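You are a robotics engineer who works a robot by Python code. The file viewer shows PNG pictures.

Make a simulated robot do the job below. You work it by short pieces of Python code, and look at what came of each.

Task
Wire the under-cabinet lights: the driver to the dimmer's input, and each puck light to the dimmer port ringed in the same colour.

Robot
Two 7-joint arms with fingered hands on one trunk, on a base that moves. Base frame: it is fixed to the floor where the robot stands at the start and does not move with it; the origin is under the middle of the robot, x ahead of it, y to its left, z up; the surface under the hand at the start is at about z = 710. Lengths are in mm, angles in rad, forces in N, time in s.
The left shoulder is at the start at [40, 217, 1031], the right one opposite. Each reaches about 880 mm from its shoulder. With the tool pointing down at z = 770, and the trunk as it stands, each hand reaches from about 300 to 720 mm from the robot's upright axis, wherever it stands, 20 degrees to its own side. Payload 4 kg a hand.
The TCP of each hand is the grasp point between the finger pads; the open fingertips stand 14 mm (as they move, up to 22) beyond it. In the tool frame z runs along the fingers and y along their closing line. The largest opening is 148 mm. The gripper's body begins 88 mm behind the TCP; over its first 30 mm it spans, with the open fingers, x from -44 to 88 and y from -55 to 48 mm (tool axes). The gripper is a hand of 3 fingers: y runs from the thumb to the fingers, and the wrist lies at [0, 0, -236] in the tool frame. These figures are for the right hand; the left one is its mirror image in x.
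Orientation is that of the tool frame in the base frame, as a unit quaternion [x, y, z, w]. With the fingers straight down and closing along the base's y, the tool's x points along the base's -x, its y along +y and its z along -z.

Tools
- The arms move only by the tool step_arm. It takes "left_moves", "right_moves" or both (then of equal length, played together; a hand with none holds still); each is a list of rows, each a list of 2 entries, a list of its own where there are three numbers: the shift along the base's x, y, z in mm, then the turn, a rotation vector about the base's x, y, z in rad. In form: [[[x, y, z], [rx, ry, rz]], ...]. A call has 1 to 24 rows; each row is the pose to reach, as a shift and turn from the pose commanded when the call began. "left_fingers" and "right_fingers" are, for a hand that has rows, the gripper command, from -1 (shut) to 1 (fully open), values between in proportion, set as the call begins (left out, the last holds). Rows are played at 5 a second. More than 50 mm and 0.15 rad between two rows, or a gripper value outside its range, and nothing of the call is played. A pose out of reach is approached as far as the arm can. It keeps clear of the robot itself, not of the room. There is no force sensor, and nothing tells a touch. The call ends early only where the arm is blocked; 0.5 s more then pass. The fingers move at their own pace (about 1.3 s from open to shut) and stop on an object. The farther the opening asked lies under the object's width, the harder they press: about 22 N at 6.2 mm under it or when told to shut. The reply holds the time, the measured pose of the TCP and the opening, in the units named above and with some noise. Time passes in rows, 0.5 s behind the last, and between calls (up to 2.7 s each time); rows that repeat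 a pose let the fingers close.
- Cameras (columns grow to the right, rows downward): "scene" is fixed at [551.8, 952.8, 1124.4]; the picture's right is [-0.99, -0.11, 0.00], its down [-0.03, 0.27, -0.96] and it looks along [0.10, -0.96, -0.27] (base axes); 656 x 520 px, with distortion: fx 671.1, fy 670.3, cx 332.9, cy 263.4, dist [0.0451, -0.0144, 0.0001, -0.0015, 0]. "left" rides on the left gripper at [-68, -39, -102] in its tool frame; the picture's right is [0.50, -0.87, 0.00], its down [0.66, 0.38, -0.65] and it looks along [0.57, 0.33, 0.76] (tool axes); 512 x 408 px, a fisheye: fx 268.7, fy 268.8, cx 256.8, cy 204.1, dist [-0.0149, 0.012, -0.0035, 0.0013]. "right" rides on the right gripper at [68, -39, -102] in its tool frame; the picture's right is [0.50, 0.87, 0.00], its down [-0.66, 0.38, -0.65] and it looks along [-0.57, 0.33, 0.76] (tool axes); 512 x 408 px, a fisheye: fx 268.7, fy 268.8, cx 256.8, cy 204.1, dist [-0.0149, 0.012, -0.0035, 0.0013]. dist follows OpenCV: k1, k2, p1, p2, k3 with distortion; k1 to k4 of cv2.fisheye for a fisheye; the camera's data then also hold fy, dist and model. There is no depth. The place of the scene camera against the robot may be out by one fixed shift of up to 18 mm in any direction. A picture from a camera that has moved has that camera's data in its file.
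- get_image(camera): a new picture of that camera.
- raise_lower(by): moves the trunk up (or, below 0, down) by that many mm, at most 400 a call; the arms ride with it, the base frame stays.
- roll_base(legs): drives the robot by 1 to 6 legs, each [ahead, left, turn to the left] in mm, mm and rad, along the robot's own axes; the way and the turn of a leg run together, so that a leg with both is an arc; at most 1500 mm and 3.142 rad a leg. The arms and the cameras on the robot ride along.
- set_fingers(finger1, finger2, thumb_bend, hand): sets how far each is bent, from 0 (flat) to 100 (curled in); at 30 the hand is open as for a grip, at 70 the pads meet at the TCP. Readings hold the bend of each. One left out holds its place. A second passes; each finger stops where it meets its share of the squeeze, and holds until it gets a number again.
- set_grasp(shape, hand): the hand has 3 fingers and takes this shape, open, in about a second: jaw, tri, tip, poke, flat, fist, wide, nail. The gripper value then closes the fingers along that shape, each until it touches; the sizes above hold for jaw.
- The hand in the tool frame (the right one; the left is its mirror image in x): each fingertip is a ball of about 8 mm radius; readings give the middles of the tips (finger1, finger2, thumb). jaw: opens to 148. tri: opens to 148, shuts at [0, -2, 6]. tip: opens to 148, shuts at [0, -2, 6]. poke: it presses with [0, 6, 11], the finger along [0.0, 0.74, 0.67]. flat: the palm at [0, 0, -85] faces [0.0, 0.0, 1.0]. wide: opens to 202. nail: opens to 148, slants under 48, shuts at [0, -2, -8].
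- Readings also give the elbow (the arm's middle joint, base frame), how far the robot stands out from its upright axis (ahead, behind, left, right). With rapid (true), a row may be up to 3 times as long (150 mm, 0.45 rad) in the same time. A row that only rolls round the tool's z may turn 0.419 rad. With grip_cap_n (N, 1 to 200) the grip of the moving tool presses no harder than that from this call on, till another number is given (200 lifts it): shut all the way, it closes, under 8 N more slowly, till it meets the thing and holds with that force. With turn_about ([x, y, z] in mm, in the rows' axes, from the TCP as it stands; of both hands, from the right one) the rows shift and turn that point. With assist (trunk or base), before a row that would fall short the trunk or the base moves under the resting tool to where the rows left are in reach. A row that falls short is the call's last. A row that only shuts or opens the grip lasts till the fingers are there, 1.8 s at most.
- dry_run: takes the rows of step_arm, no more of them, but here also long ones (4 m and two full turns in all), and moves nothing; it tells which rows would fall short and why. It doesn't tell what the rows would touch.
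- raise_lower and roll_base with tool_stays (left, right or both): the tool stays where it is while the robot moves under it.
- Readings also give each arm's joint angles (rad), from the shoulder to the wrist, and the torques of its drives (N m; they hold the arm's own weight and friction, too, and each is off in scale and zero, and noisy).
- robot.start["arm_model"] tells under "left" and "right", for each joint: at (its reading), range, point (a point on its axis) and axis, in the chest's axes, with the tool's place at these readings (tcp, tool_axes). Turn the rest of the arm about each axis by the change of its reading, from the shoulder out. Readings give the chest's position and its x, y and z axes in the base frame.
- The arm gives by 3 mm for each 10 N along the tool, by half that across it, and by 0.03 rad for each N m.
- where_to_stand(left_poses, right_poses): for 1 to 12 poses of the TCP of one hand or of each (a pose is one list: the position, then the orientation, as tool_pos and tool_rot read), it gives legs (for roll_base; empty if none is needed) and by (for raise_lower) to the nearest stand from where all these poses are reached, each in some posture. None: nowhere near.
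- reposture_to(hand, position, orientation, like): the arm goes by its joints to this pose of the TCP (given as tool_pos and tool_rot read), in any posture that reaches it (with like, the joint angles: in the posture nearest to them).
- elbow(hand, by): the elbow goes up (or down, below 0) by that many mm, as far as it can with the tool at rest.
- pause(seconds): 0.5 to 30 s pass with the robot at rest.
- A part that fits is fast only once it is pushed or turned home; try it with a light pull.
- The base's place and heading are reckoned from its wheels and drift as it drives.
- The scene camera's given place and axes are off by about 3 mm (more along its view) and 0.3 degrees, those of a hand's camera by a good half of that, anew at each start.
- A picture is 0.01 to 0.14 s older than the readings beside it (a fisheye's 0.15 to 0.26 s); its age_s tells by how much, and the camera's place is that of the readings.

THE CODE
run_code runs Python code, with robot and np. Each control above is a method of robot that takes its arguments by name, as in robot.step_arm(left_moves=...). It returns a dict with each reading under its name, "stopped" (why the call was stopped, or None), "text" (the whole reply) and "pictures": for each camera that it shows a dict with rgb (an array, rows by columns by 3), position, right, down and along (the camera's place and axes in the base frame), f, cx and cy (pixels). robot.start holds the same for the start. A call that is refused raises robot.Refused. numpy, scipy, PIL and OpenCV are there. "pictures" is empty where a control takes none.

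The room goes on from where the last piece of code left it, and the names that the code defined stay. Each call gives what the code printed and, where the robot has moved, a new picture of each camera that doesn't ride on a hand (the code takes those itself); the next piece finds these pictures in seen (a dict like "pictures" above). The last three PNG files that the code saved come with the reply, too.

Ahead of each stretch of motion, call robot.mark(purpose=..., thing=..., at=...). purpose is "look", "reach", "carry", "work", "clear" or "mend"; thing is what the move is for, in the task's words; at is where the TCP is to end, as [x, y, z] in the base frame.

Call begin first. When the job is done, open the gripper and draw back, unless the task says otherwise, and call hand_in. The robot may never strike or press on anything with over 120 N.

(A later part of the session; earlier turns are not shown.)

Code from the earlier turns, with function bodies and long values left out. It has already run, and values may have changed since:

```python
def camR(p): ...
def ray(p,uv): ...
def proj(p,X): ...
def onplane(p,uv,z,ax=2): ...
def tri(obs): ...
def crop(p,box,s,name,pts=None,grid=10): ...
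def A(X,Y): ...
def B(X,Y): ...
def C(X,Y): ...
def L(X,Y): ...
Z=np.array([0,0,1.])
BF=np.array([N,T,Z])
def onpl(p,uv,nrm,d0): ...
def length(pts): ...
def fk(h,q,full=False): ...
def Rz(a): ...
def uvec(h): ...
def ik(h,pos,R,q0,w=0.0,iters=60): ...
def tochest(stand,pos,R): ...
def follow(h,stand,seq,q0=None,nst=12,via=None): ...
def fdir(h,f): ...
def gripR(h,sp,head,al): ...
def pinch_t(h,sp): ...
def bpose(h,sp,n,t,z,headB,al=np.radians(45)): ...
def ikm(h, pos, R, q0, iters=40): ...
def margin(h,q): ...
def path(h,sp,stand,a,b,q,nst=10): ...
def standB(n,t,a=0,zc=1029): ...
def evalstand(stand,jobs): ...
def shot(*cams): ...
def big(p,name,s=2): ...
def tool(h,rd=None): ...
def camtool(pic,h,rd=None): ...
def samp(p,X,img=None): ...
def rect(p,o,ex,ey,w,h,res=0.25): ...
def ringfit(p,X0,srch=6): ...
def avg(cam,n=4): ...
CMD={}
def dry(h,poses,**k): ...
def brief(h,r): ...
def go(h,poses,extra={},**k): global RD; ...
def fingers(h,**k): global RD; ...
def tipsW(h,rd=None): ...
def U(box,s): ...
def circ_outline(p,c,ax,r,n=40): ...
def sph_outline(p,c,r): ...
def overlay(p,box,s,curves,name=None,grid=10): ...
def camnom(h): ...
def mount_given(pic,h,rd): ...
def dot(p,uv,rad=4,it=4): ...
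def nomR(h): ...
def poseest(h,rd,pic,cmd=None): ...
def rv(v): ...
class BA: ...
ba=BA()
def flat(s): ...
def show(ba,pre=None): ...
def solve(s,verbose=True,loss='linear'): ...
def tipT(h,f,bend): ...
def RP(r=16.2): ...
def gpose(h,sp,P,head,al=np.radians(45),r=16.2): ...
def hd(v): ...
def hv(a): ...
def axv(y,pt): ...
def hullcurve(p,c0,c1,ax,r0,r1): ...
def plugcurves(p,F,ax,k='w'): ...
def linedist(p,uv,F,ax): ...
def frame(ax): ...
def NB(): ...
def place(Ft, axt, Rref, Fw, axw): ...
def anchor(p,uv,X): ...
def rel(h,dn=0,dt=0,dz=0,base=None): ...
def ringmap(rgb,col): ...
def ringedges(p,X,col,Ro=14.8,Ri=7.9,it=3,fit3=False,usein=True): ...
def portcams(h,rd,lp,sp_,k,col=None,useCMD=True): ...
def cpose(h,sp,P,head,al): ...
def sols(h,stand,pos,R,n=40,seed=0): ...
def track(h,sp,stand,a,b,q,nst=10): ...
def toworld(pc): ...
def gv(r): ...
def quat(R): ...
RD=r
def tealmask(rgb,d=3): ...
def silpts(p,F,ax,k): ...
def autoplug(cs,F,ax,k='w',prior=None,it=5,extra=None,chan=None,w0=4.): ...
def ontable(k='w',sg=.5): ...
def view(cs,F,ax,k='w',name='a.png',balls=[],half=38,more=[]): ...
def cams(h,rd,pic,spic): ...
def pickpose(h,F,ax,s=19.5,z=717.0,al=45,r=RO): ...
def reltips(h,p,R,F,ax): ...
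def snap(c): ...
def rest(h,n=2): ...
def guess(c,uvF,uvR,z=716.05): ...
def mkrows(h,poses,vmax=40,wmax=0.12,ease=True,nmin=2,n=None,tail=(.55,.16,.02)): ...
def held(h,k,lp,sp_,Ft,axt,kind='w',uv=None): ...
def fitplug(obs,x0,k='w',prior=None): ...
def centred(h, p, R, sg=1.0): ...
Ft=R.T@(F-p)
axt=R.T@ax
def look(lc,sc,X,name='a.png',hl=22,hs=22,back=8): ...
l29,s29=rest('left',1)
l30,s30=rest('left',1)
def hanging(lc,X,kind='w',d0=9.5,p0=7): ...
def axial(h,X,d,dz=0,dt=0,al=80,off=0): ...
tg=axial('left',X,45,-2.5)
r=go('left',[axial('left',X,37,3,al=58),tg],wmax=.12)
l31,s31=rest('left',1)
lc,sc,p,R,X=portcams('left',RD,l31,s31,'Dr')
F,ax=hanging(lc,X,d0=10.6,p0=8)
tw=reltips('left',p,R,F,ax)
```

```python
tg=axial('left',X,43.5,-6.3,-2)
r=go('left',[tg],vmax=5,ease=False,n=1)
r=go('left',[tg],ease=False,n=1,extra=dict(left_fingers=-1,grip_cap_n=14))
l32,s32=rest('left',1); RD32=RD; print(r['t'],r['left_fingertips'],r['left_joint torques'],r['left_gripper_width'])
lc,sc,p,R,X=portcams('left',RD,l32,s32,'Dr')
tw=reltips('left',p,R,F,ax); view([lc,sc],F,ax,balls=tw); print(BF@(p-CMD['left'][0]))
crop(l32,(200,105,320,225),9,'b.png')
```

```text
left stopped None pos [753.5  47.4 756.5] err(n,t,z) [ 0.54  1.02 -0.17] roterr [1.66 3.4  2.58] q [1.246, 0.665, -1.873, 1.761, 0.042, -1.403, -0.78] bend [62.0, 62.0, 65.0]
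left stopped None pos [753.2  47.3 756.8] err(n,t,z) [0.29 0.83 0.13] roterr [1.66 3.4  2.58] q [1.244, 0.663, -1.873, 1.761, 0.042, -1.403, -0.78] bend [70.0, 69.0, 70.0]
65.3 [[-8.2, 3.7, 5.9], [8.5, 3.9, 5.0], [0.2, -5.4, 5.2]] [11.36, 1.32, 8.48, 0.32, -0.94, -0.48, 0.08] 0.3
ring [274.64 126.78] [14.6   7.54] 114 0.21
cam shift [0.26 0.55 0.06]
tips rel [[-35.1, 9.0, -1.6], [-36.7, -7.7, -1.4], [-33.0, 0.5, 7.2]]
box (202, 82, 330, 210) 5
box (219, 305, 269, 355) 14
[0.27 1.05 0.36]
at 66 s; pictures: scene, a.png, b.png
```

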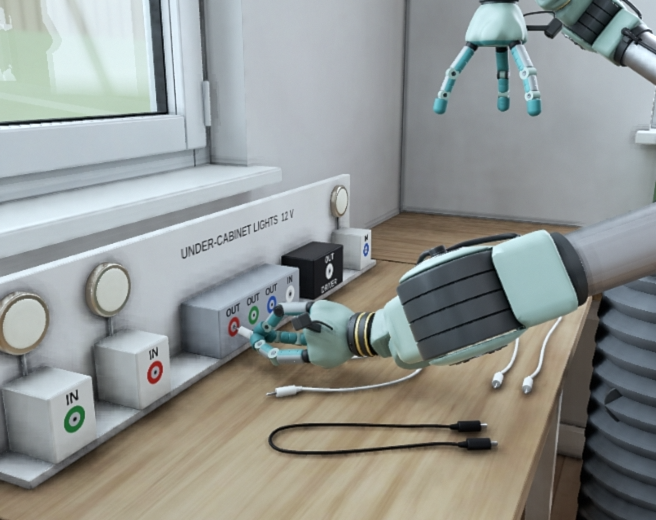

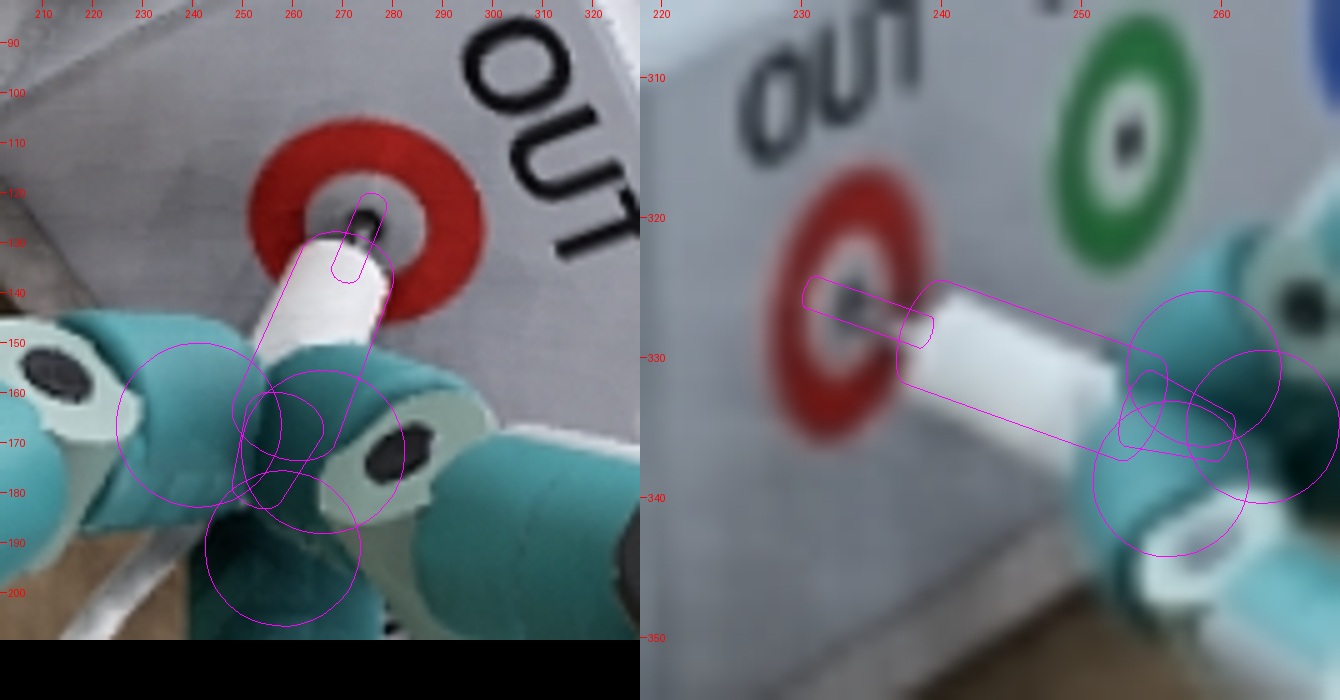

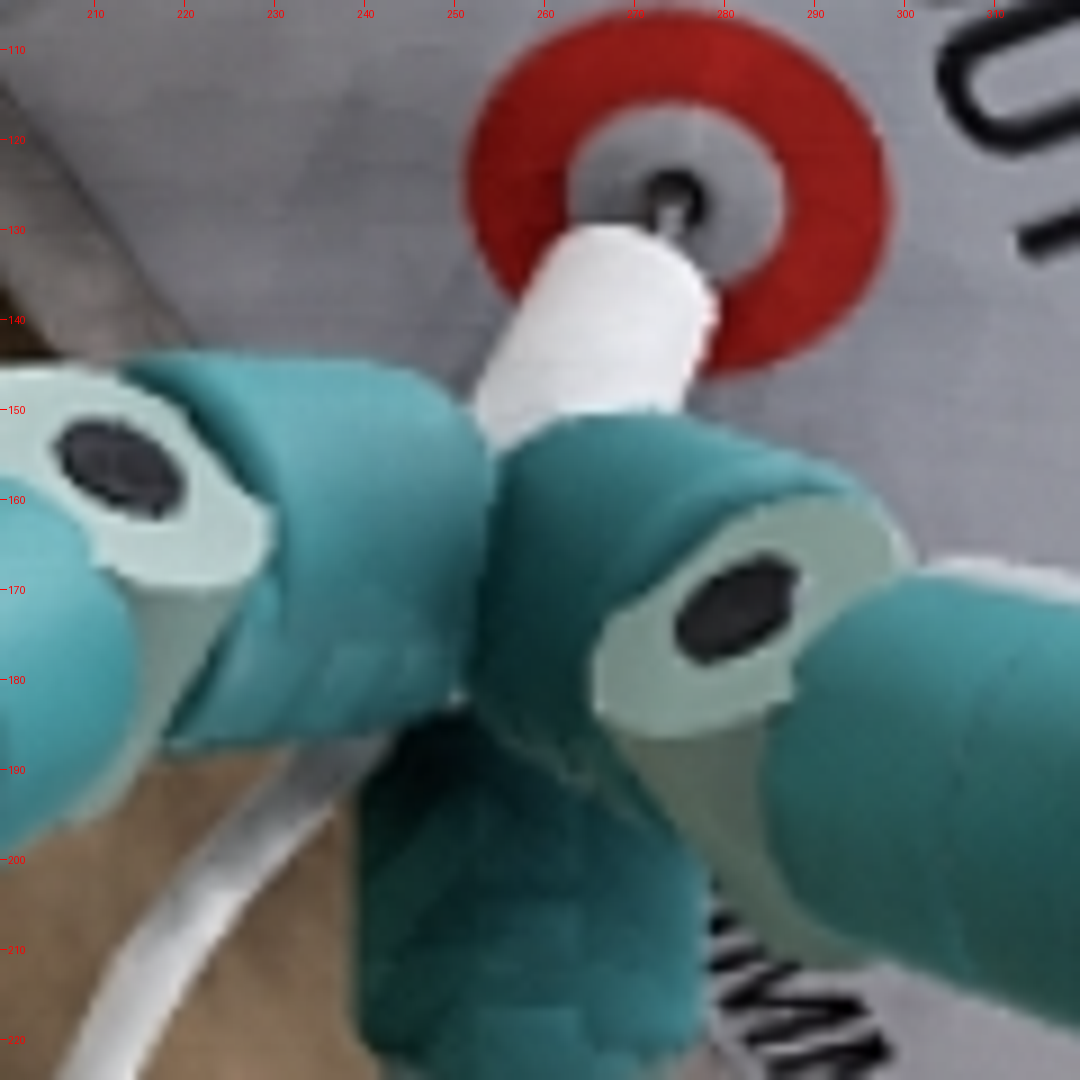

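```python
def hanging2(cs,X,kind='w',d0=9.5,p0=7,y0=0):
    a0=axv(hd(NB())+np.radians(y0),np.radians(p0)); F0=X-a0*d0
    def pr(x):
        ax=axv(x[3],x[4]); v=x[:3]-X; v=v-ax*(v@ax)
        return np.r_[v/.3,(x[4]-np.radians(p0))/.1,(x[3]-hd(a0))/.15,((X-x[:3])@ax-d0)/3]
    F,ax=autoplug(cs,F0,a0,k=kind,prior=pr,w0=2.5); print('pin out',(X-F)@ax); return F,ax
F,ax=hanging2([lc,sc],X,d0=11,p0=14,y0=3); tw=reltips('left',p,R,F,ax); view([lc,sc],F,ax,balls=tw)
print('relief at pinch',BF@(F-ax*35-X))
```

```text
F [734.63 294.6  759.13] yawB 3.9 pitch 16.7 sd [0.44 0.38 0.18] [1.69 1.66] n [13, 18] rms 0.45
pin out 9.995280521249182
tips rel [[-34.3, 10.1, 3.2], [-36.3, -6.5, 3.7], [-31.4, 1.6, 11.8]]
box (199, 84, 327, 212) 5
box (219, 306, 269, 356) 14
relief at pinch [-43.03  -2.89 -12.83]
at 66 s; pictures: a.png
```

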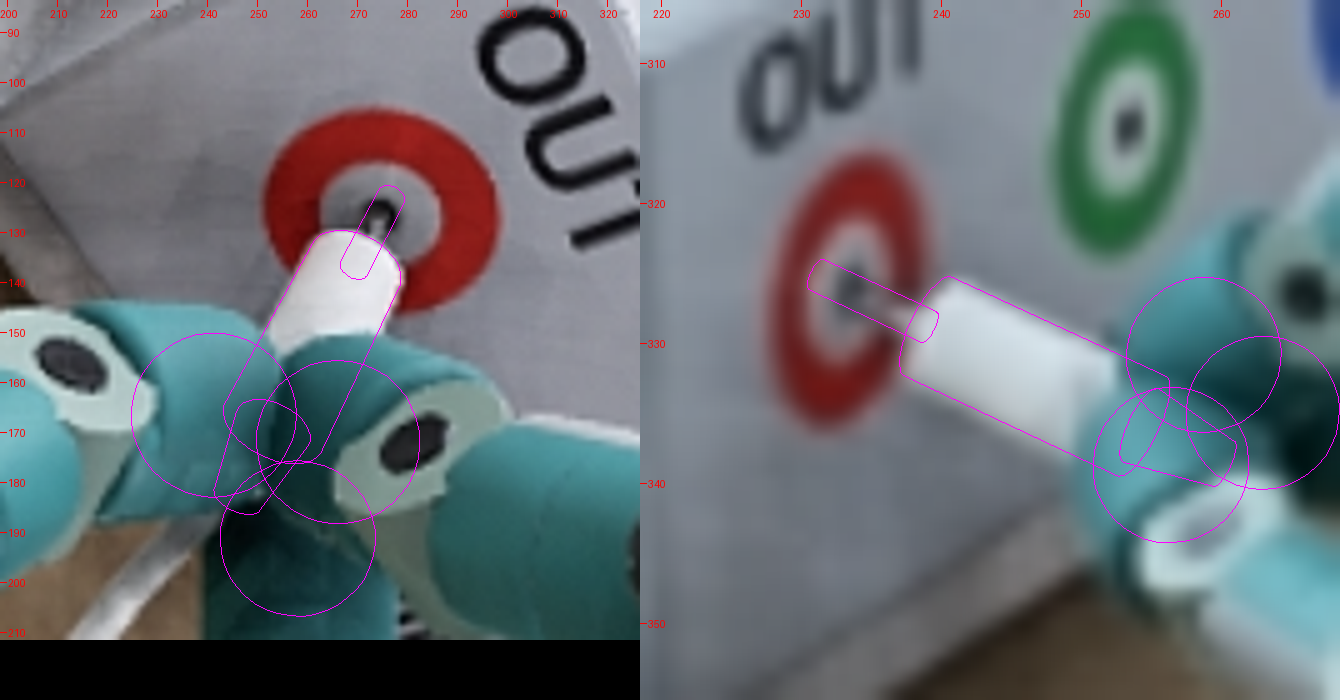

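```python
robot.mark(purpose='mend',thing='back of the plug in the dimmer port ringed red',at=axial('left',X,48,-12,-2)[0].round().tolist())
r=fingers('left',finger1=63,finger2=63,thumb_bend=63)
l33,s33=rest('left',1); RD33=RD
lc,sc,p,R,X=portcams('left',RD,l33,s33,'Dr')
F,ax=hanging2([lc,sc],X,d0=10.5,p0=13,y0=3); tw=reltips('left',p,R,F,ax); view([lc,sc],F,ax,balls=tw)
print('cord start',BF@(F-ax*38-X))
rr=snap('right'); big(rr,'b.png')
```

```text
[64.0, 63.0, 63.0] [[-16.8, 10.5, 6.5], [17.6, 10.2, 6.0], [-0.6, -21.4, 6.5]] None
ring [275.9  126.08] [14.63  7.56] 94 0.07
cam shift [ 0.12  0.59 -0.41]
F [733.3  294.86 758.82] yawB 2.5 pitch 15.9 sd [0.39 0.34 0.17] [1.05 1.02] n [23, 25] rms 0.62
pin out 11.348989955101407
tips rel [[-35.8, 17.6, -4.4], [-37.5, -16.8, -3.6], [-22.4, 1.1, 24.4]]
box (199, 84, 327, 212) 5
box (220, 306, 270, 356) 14
cord start [-47.42  -1.97 -13.54]
at 67 s; pictures: scene, a.png, b.png
```

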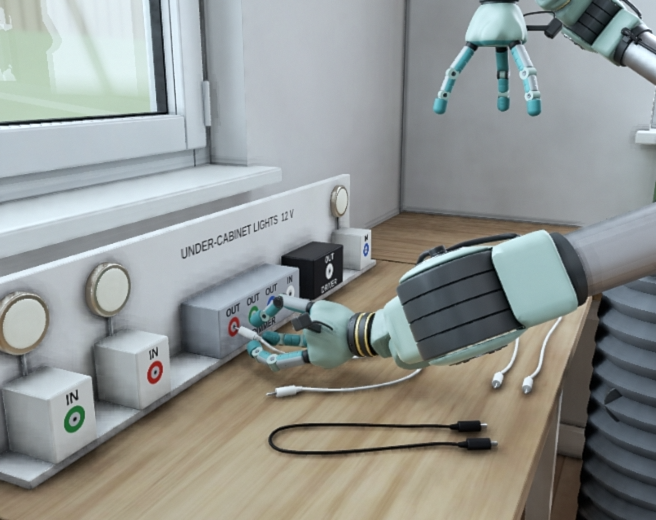

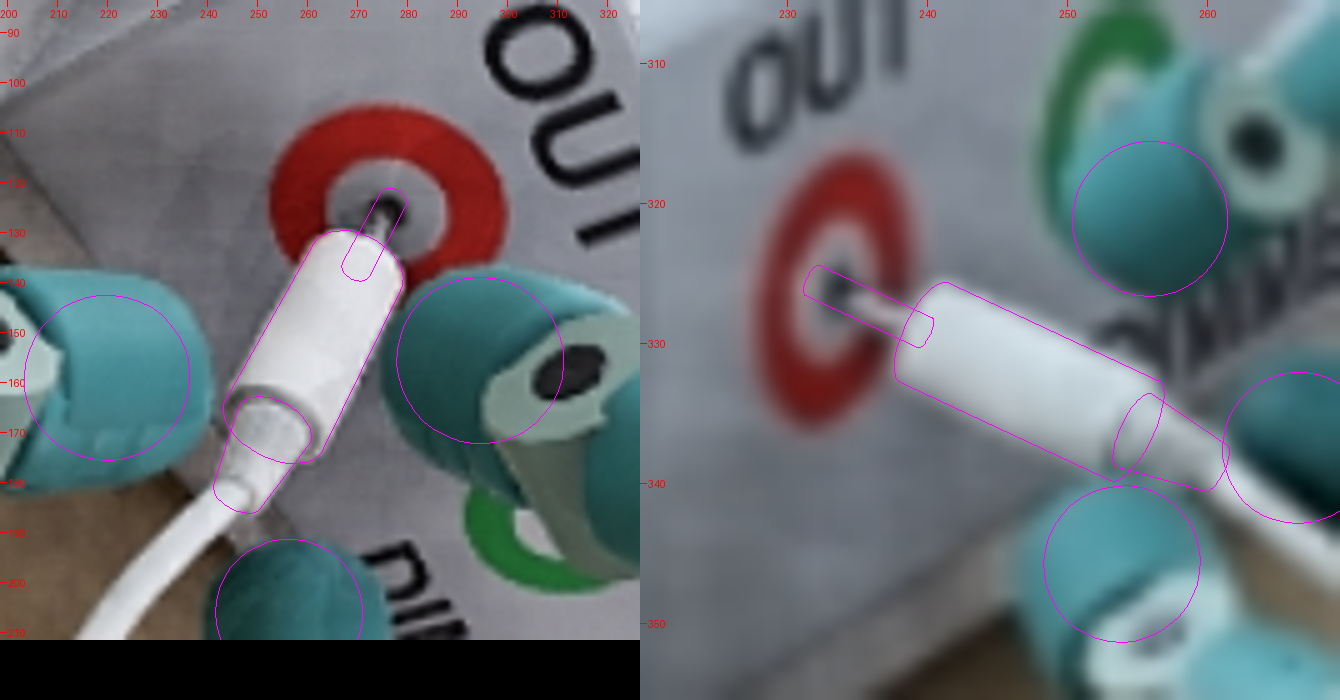

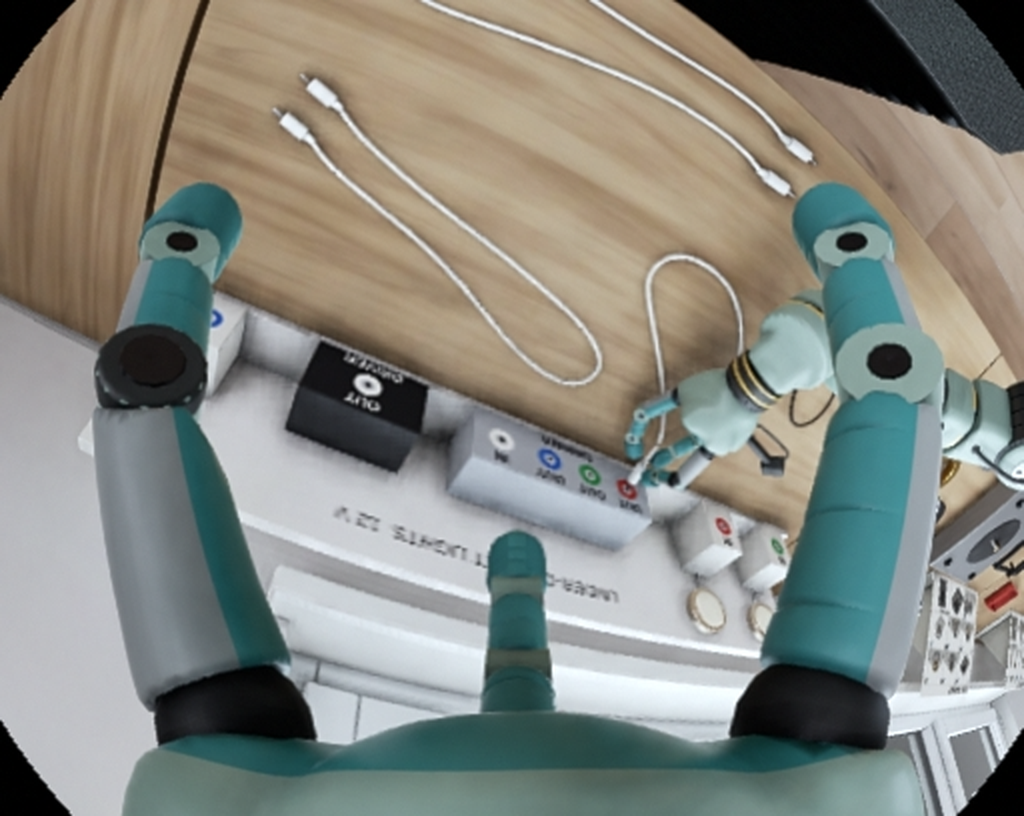

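```python
tg=axial('left',X,49,-15,-2.7,al=77)
r=go('left',[tg],vmax=6,tail=(.3,))
r=fingers('left',finger1=69,finger2=69,thumb_bend=68); print(r['left_joint torques'])
l34,s34=rest('left',1); RD34=RD
lc,sc,p,R,X=portcams('left',RD,l34,s34,'Dr')
F,ax=hanging2([lc,sc],X,d0=11,p0=15,y0=3); tw=reltips('left',p,R,F,ax); view([lc,sc],F,ax,balls=tw)
print(np.array([BF@(x-X) for x in tw]))
```

```text
left stopped None pos [747.5  48.1 748. ] err(n,t,z) [ 0.08  0.41 -0.28] roterr [ 0.39 -1.26 -1.12] q [1.267, 0.667, -1.899, 1.784, 0.099, -1.403, -0.787] bend [63.0, 63.0, 63.0]
[68.0, 68.0, 68.0] [[-10.0, 7.2, 5.9], [9.5, 5.0, 6.0], [0.3, -12.5, 6.4]] None
[11.43, 1.84, 8.94, 0.55, -1.14, -0.6, -0.02]
ring [291.15 115.39] [14.59  7.55] 113 0.06
cam shift [0.16 0.31 0.07]
F [733.09 294.79 758.7 ] yawB 1.7 pitch 16.3 sd [0.4  0.35 0.17] [1.16 1.33] n [18, 21] rms 0.46
pin out 11.5792447147387
tips rel [[-43.0, 9.7, -6.9], [-42.3, -9.8, -4.9], [-33.2, -0.7, 10.1]]
box (214, 73, 342, 201) 5
box (220, 307, 270, 357) 14
[[-50.73   8.11 -21.93]
 [-50.06 -11.39 -19.81]
 [-45.78  -2.18  -2.85]]
at 69 s; pictures: scene, a.png
```

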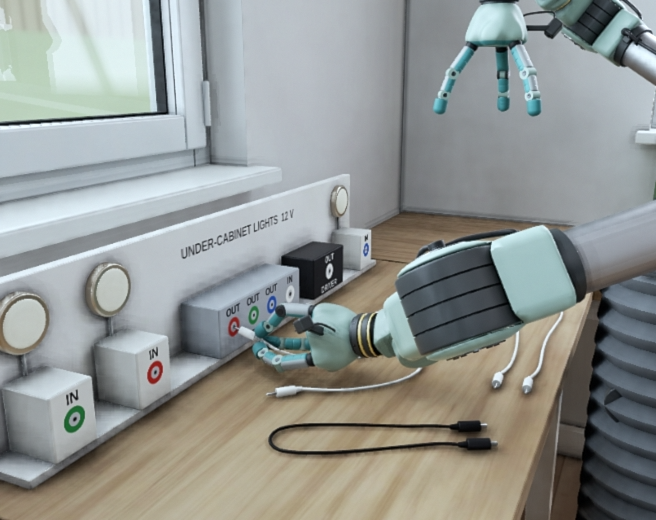

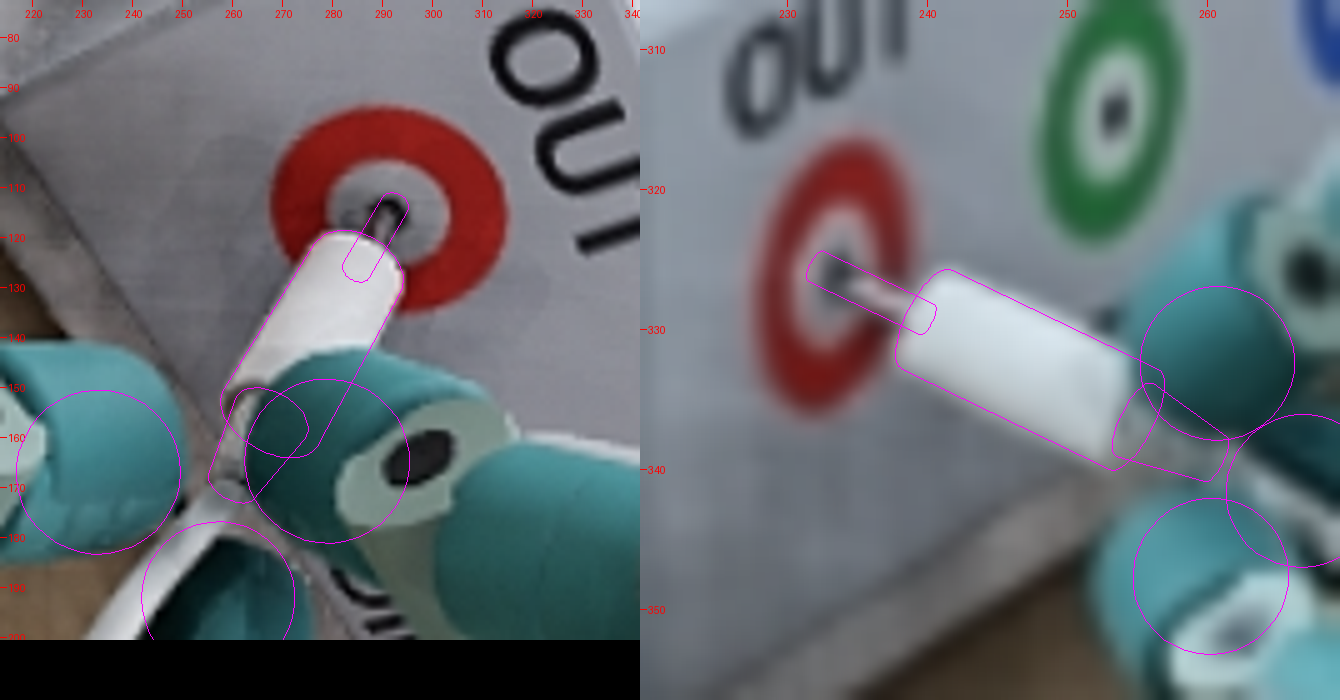

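```python
r=fingers('left',finger1=70,finger2=70)
robot.mark(purpose='work',thing='plug into the dimmer port ringed red',at=axial('left',X,30,-1)[0].round().tolist())
r=go('left',[axial('left',X,47,-8,-1.8,al=79),axial('left',X,42,-1.5,-.7,al=81)],vmax=5); print(r['left_joint torques'],r['left_fingertips'])
l35,s35=rest('left',1); RD35=RD
lc,sc,p,R,X=portcams('left',RD,l35,s35,'Dr')
F,ax=hanging2([lc,sc],X,d0=10,p0=2,y0=1); tw=reltips('left',p,R,F,ax); view([lc,sc],F,ax,balls=tw)
print(np.array([BF@(x-X) for x in tw]))
```

```text
[69.0, 69.0, 68.0] [[-7.7, 5.2, 6.3], [8.0, 3.7, 5.4], [0.3, -12.5, 6.4]] None
left stopped None pos [752.9  48.4 761.1] err(n,t,z) [-1.83  0.46 -0.27] roterr [-1.79 -3.07 -1.91] q [1.253, 0.663, -1.885, 1.763, 0.024, -1.417, -0.756] bend [70.0, 70.0, 69.0]
[12.37, 1.65, 9.58, 0.13, -1.38, -0.83, 0.03] [[-7.3, 3.9, 6.9], [6.1, 3.9, 6.2], [0.5, -12.2, 7.1]]
ring [267.93 130.18] [14.55  7.53] 105 0.26
cam shift [-0.11 -0.34  0.12]
F [733.51 295.9  762.69] yawB -3.9 pitch -3.7 sd [0.59 0.58 0.3 ] [1.99 1.67] n [12, 17] rms 0.87
pin out 10.74312984483575
tips rel [[-32.4, 3.9, -8.7], [-32.2, -9.5, -8.5], [-30.2, -3.7, 7.4]]
box (201, 81, 329, 209) 5
box (219, 302, 269, 352) 14
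[[-43.26   6.82  -5.82]
 [-43.92  -6.58  -5.71]
 [-40.56  -0.97  10.05]]
at 71 s; pictures: scene, a.png
```

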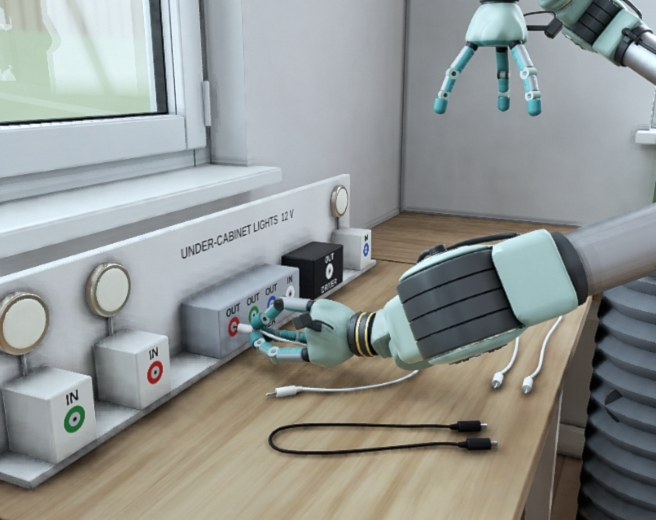

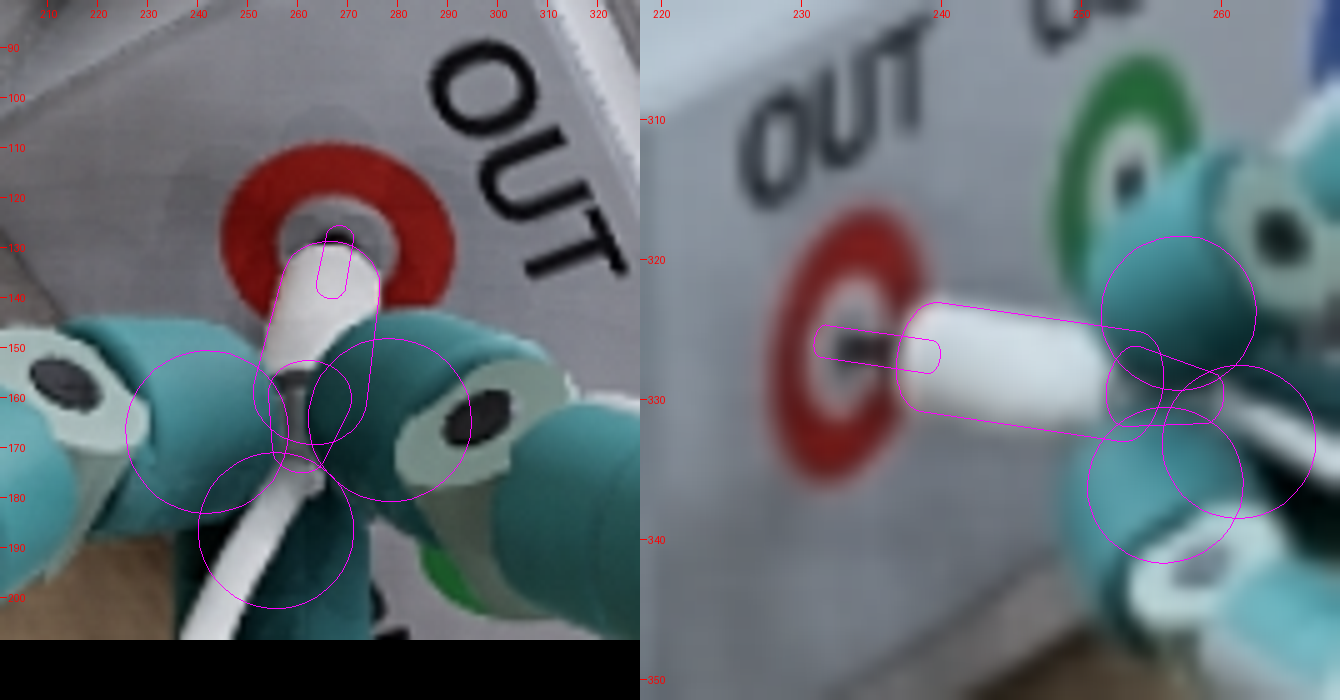

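```python
r=go('left',[axial('left',X,32,-2.3,-.9,al=81)],vmax=4); print(r['left_joint torques'],r['left_fingertips'])
l36,s36=rest('left',1); RD36=RD
lc,sc,p,R,X=portcams('left',RD,l36,s36,'Dr')
tw=[p+R@np.array(x) for x in RD['left_fingertips']]; print(np.array([BF@(x-X) for x in tw]))
look(lc,sc,X,hl=34,hs=34,back=18)
```

```text
left stopped None pos [760.9  44.4 760. ] err(n,t,z) [-2.96 -0.49 -0.57] roterr [-1.79 -3.07 -1.91] q [1.257, 0.651, -1.887, 1.728, 0.017, -1.388, -0.756] bend [69.0, 70.0, 67.0]
[13.06, 2.14, 11.07, -1.14, -1.37, -0.82, 0.02] [[-8.0, 4.4, 7.9], [5.0, 5.4, 6.1], [-0.7, -12.4, 5.3]]
ring [267.45 135.64] [14.44  7.42] 90 0.18
cam shift [ 0.02 -0.05  0.13]
[[-33.46   6.73  -7.62]
 [-35.37  -6.28  -8.33]
 [-33.42  -0.57   9.38]]
box (207, 95, 321, 209) 6
box (221, 306, 265, 350) 16
at 73 s; pictures: scene, a.png
```

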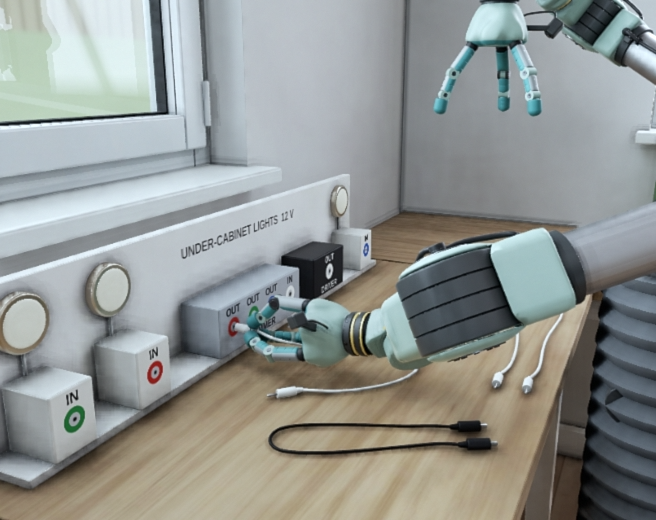

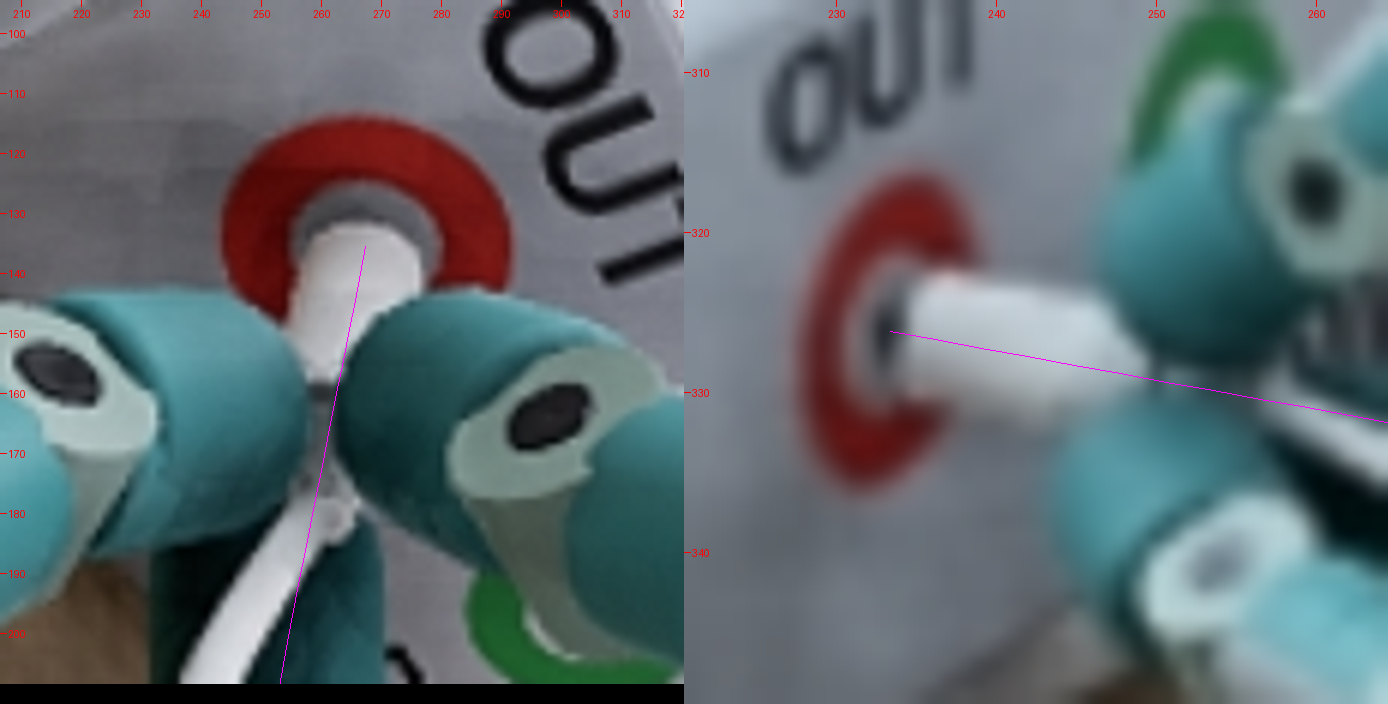

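```python
F,ax=hanging2([lc,sc],X,d0=4.5,p0=0,y0=0)
r=go('left',[axial('left',X,25,-2.3,-.9,al=81)],vmax=4); print(r['left_joint torques'],r['left_fingertips'])
l37,s37=rest('left',1); RD37=RD
lc,sc,p,R,X=portcams('left',RD,l37,s37,'Dr')
tw=[p+R@np.array(x) for x in RD['left_fingertips']]; print(np.array([BF@(x-X) for x in tw]))
F,ax=hanging2([lc,sc],X,d0=.5,p0=0,y0=0); view([lc,sc],F,ax,half=30)
look(lc,sc,X,'b.png',hl=34,hs=34,back=18)
```

```text
F [739.23 295.36 762.11] yawB -0.9 pitch -2.4 sd [0.58 0.5  0.27] [3.44 2.41] n [10, 15] rms 0.96
pin out 4.9815913251894
left stopped None pos [765.   42.7 761.4] err(n,t,z) [-5.53 -0.76  0.83] roterr [-2.17 -6.24 -0.72] q [1.26, 0.641, -1.887, 1.702, 0.014, -1.367, -0.759] bend [69.0, 69.0, 68.0]
[13.32, 1.65, 10.54, -1.53, -1.13, -0.49, -0.03] [[-7.8, 5.7, 7.0], [7.3, 4.8, 7.4], [-0.1, -11.2, 5.4]]
ring [265.83 139.46] [14.27  7.07] 77 0.15
cam shift [-0.42 -0.38 -0.61]
[[-29.48   5.96  -8.62]
 [-28.91  -9.14  -7.78]
 [-28.46  -1.72   8.33]]
F [744.36 295.01 761.86] yawB -4.8 pitch -0.8 sd [0.54 0.43 0.23] [4.62 4.18] n [10, 12] rms 0.68
pin out -0.16698226707735978
box (212, 96, 314, 198) 7
box (219, 308, 257, 346) 18
box (204, 99, 320, 215) 6
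box (221, 306, 265, 350) 16
at 76 s; pictures: scene, a.png, b.png
```

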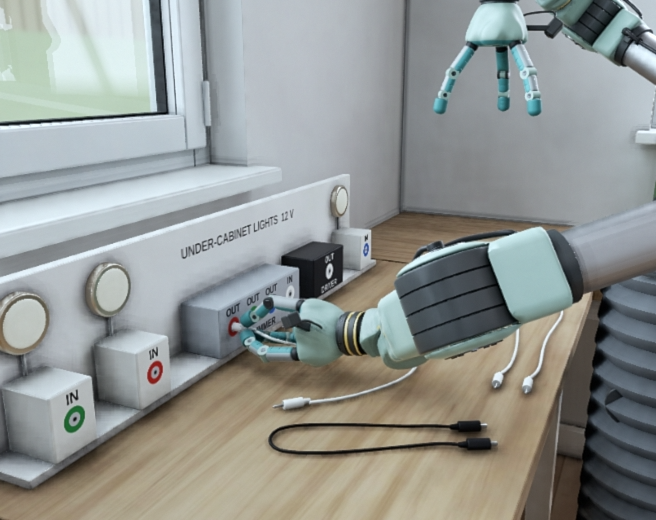

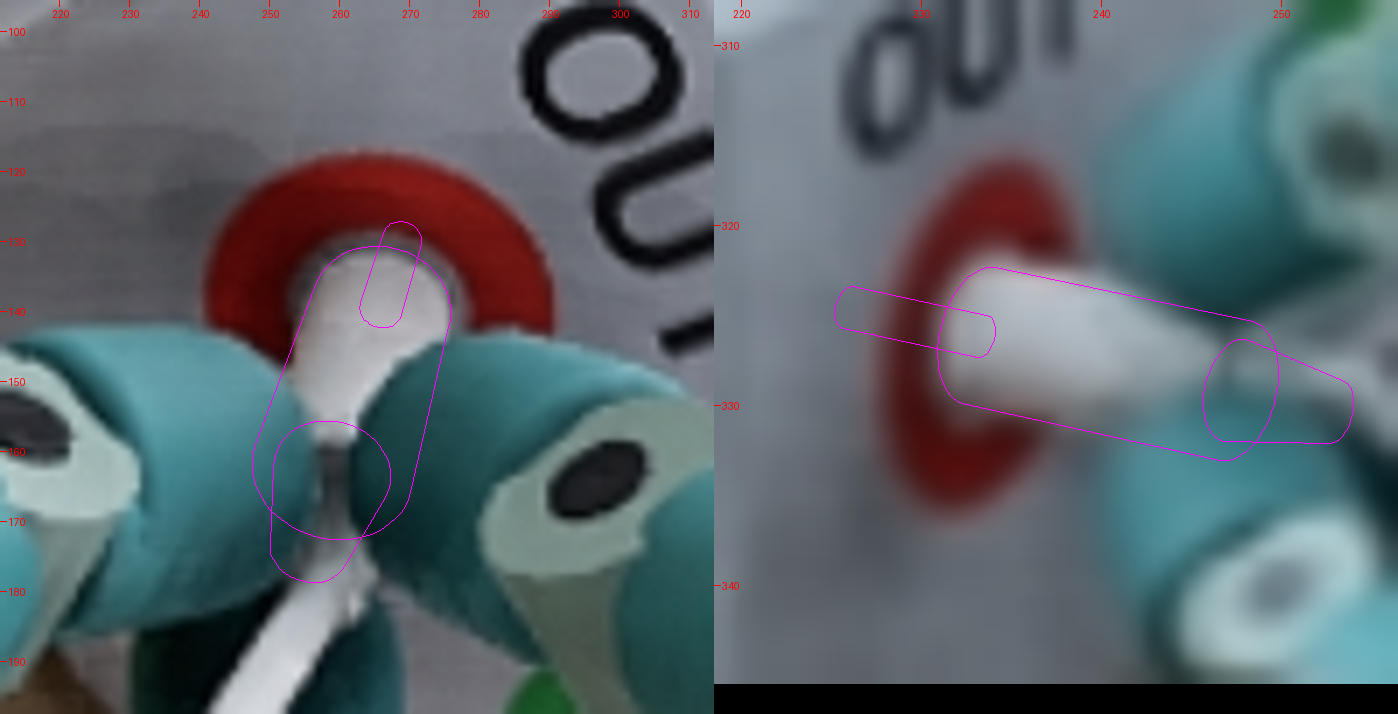

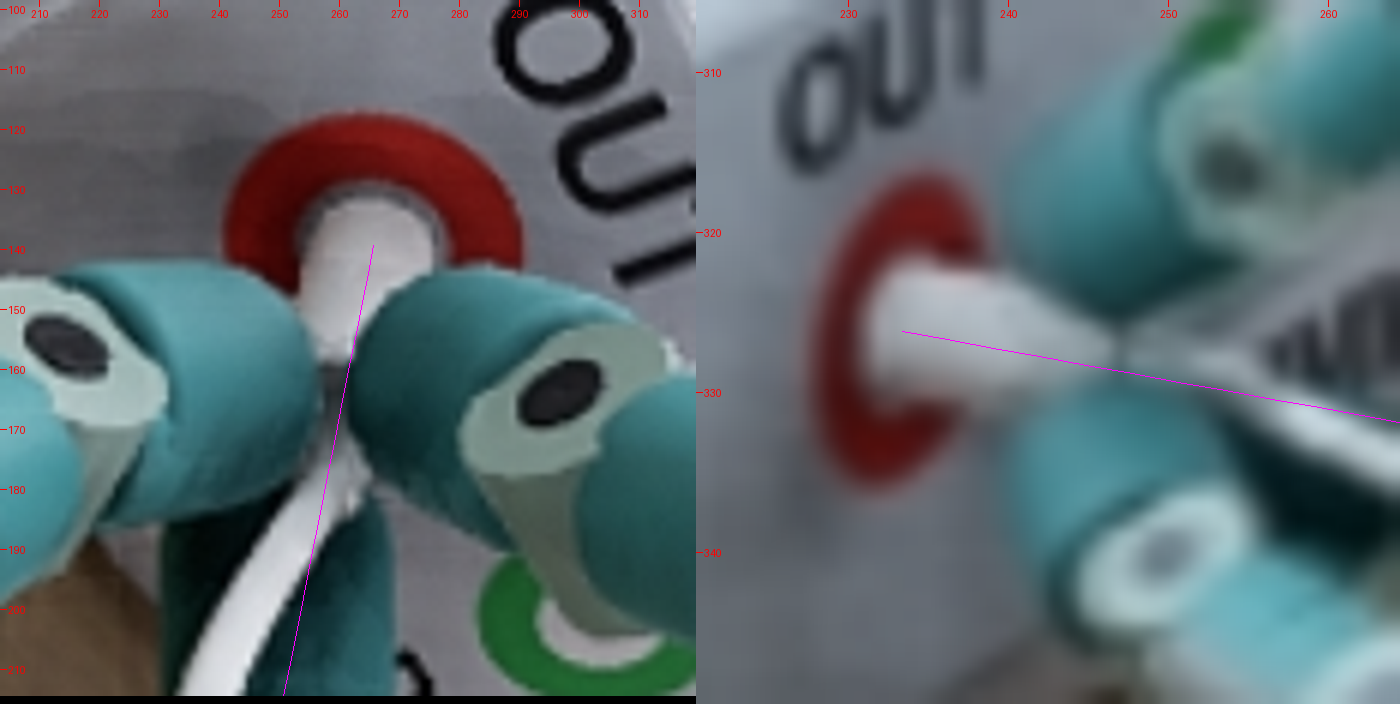

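```python
l38,s38=rest('left',2)
print(np.abs(s38['rgb'].astype(int)-s37['rgb']).mean())
sc=ba.cam('scene',s38); crop(s38,(220,290,440,430),6,'a.png'); big(l38,'b.png')
```

```text
2.23656191369606
at 77 s; pictures: a.png, b.png
```

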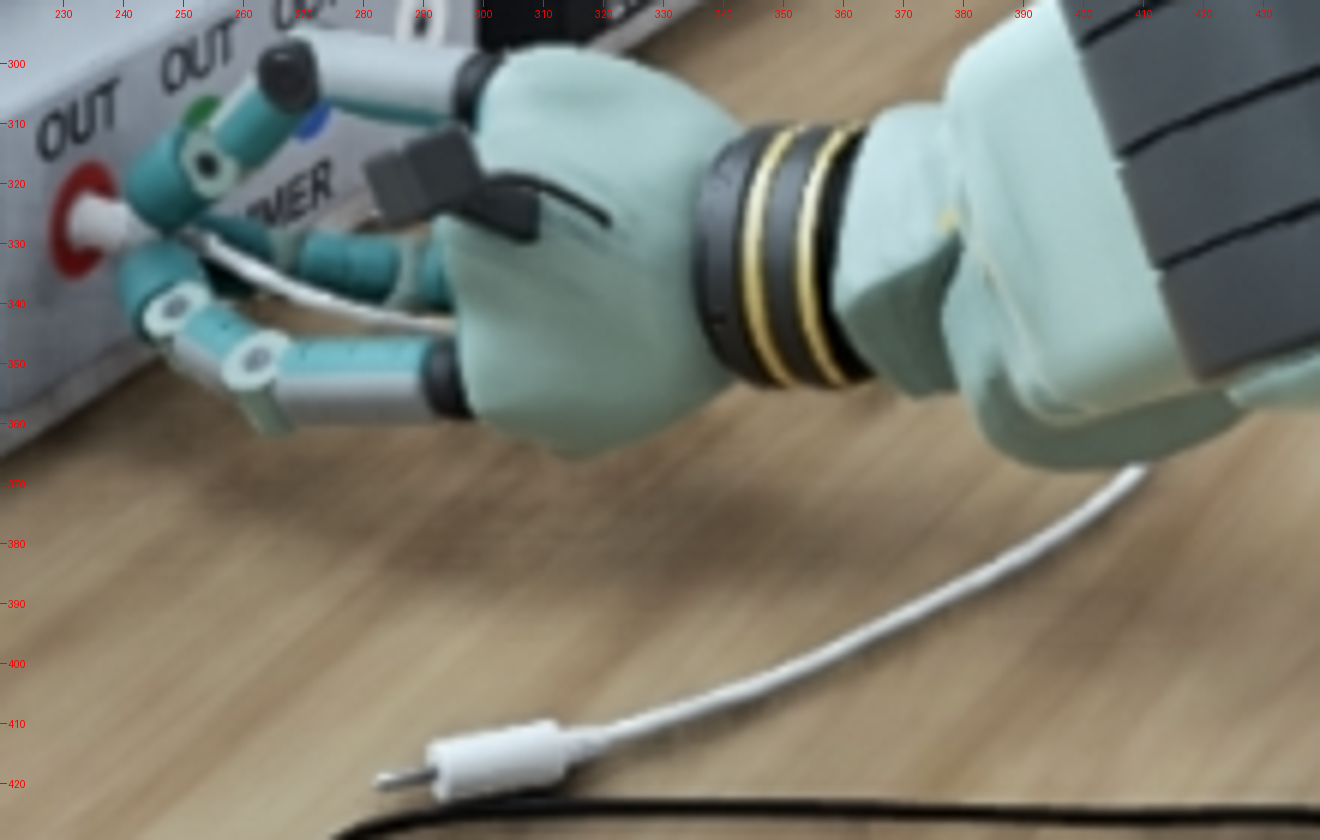

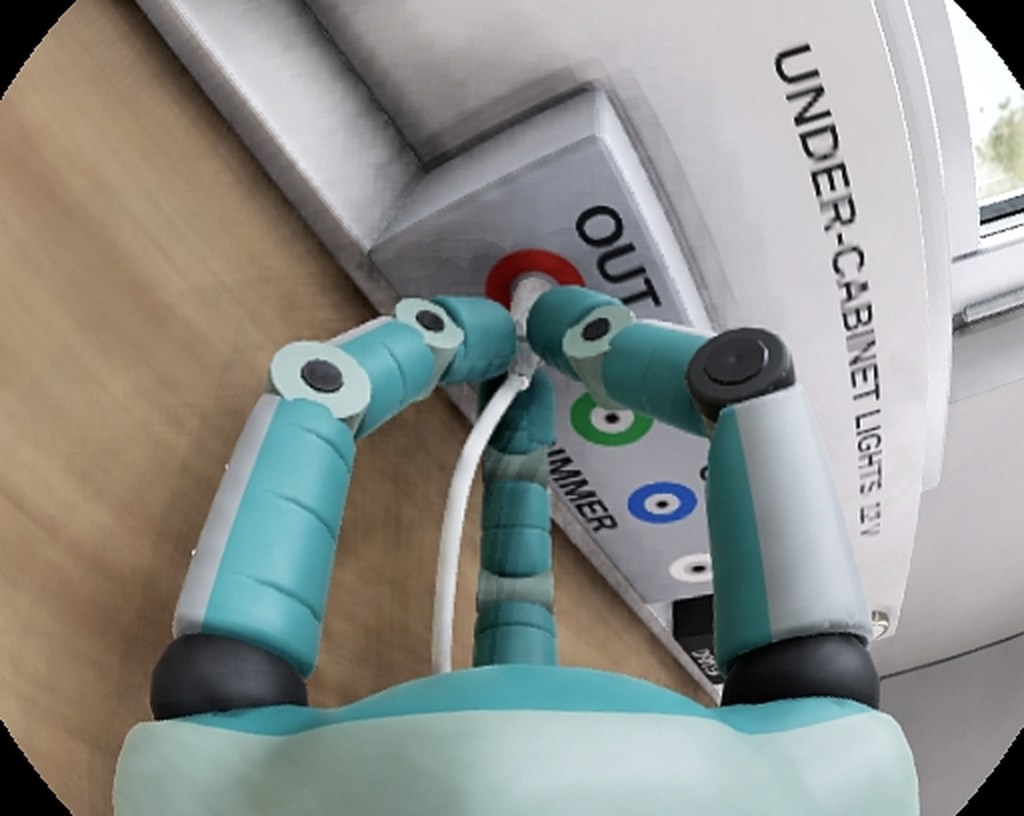

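```python
lp,sp_=rest('left'); big(sp_,'a.png'); big(lp,'b.png'); crop(sp_,(240,380,380,460),7,'c.png')
print(RD['text'])
```

```text
t: 74.8
left_tool_pos: [765.0, 42.7, 761.4]
left_tool_rot: [-0.44, 0.618, -0.532, 0.377]
left_gripper_width: 3.0
left_shape: fingers
left_bend: [69.0, 69.0, 68.0]
left_fingertips: [[-7.8, 5.7, 7.0], [7.3, 4.8, 7.4], [-0.1, -11.2, 5.4]]
left_joint angles: [1.26, 0.641, -1.887, 1.702, 0.014, -1.367, -0.759]
left_joint torques: [13.32, 1.65, 10.54, -1.53, -1.13, -0.49, -0.03]
left_elbow: [505.0, 364.9, 928.2]
right_tool_pos: [420.9, -176.0, 1075.9]
right_tool_rot: [0.17, 0.985, 0.0, 0.0]
right_gripper_width: 148.0
right_shape: jaw
right_bend: [30.0, 30.0, 30.0]
right_fingertips: [[71.1, 40.5, 5.5], [-71.7, 41.4, 5.8], [0.0, -81.7, 6.1]]
right_joint angles: [2.149, 0.487, -1.499, 1.618, -1.92, 2.377, 1.911]
right_joint torques: [13.73, -2.41, 4.68, -1.53, 0.1, 0.12, -0.24]
right_elbow: [237.3, -362.1, 1218.1]
left joints allow a turn about the tool's z of: [2.793, -4.887]
trunk travel left (down, up): [-200.0, 306.0]
robot x, y, heading: [49.2, 81.7, -0.34]
stands out: [705.0, 276.0, 487.0, 428.0]
chest position: [54.9, 85.3, 1030.2]
chest axes: [[0.9432, -0.3322, -0.0023], [0.3322, 0.9432, -0.0003], [0.0023, -0.0005, 1.0]]
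at 77 s; pictures: a.png, b.png, c.png
```

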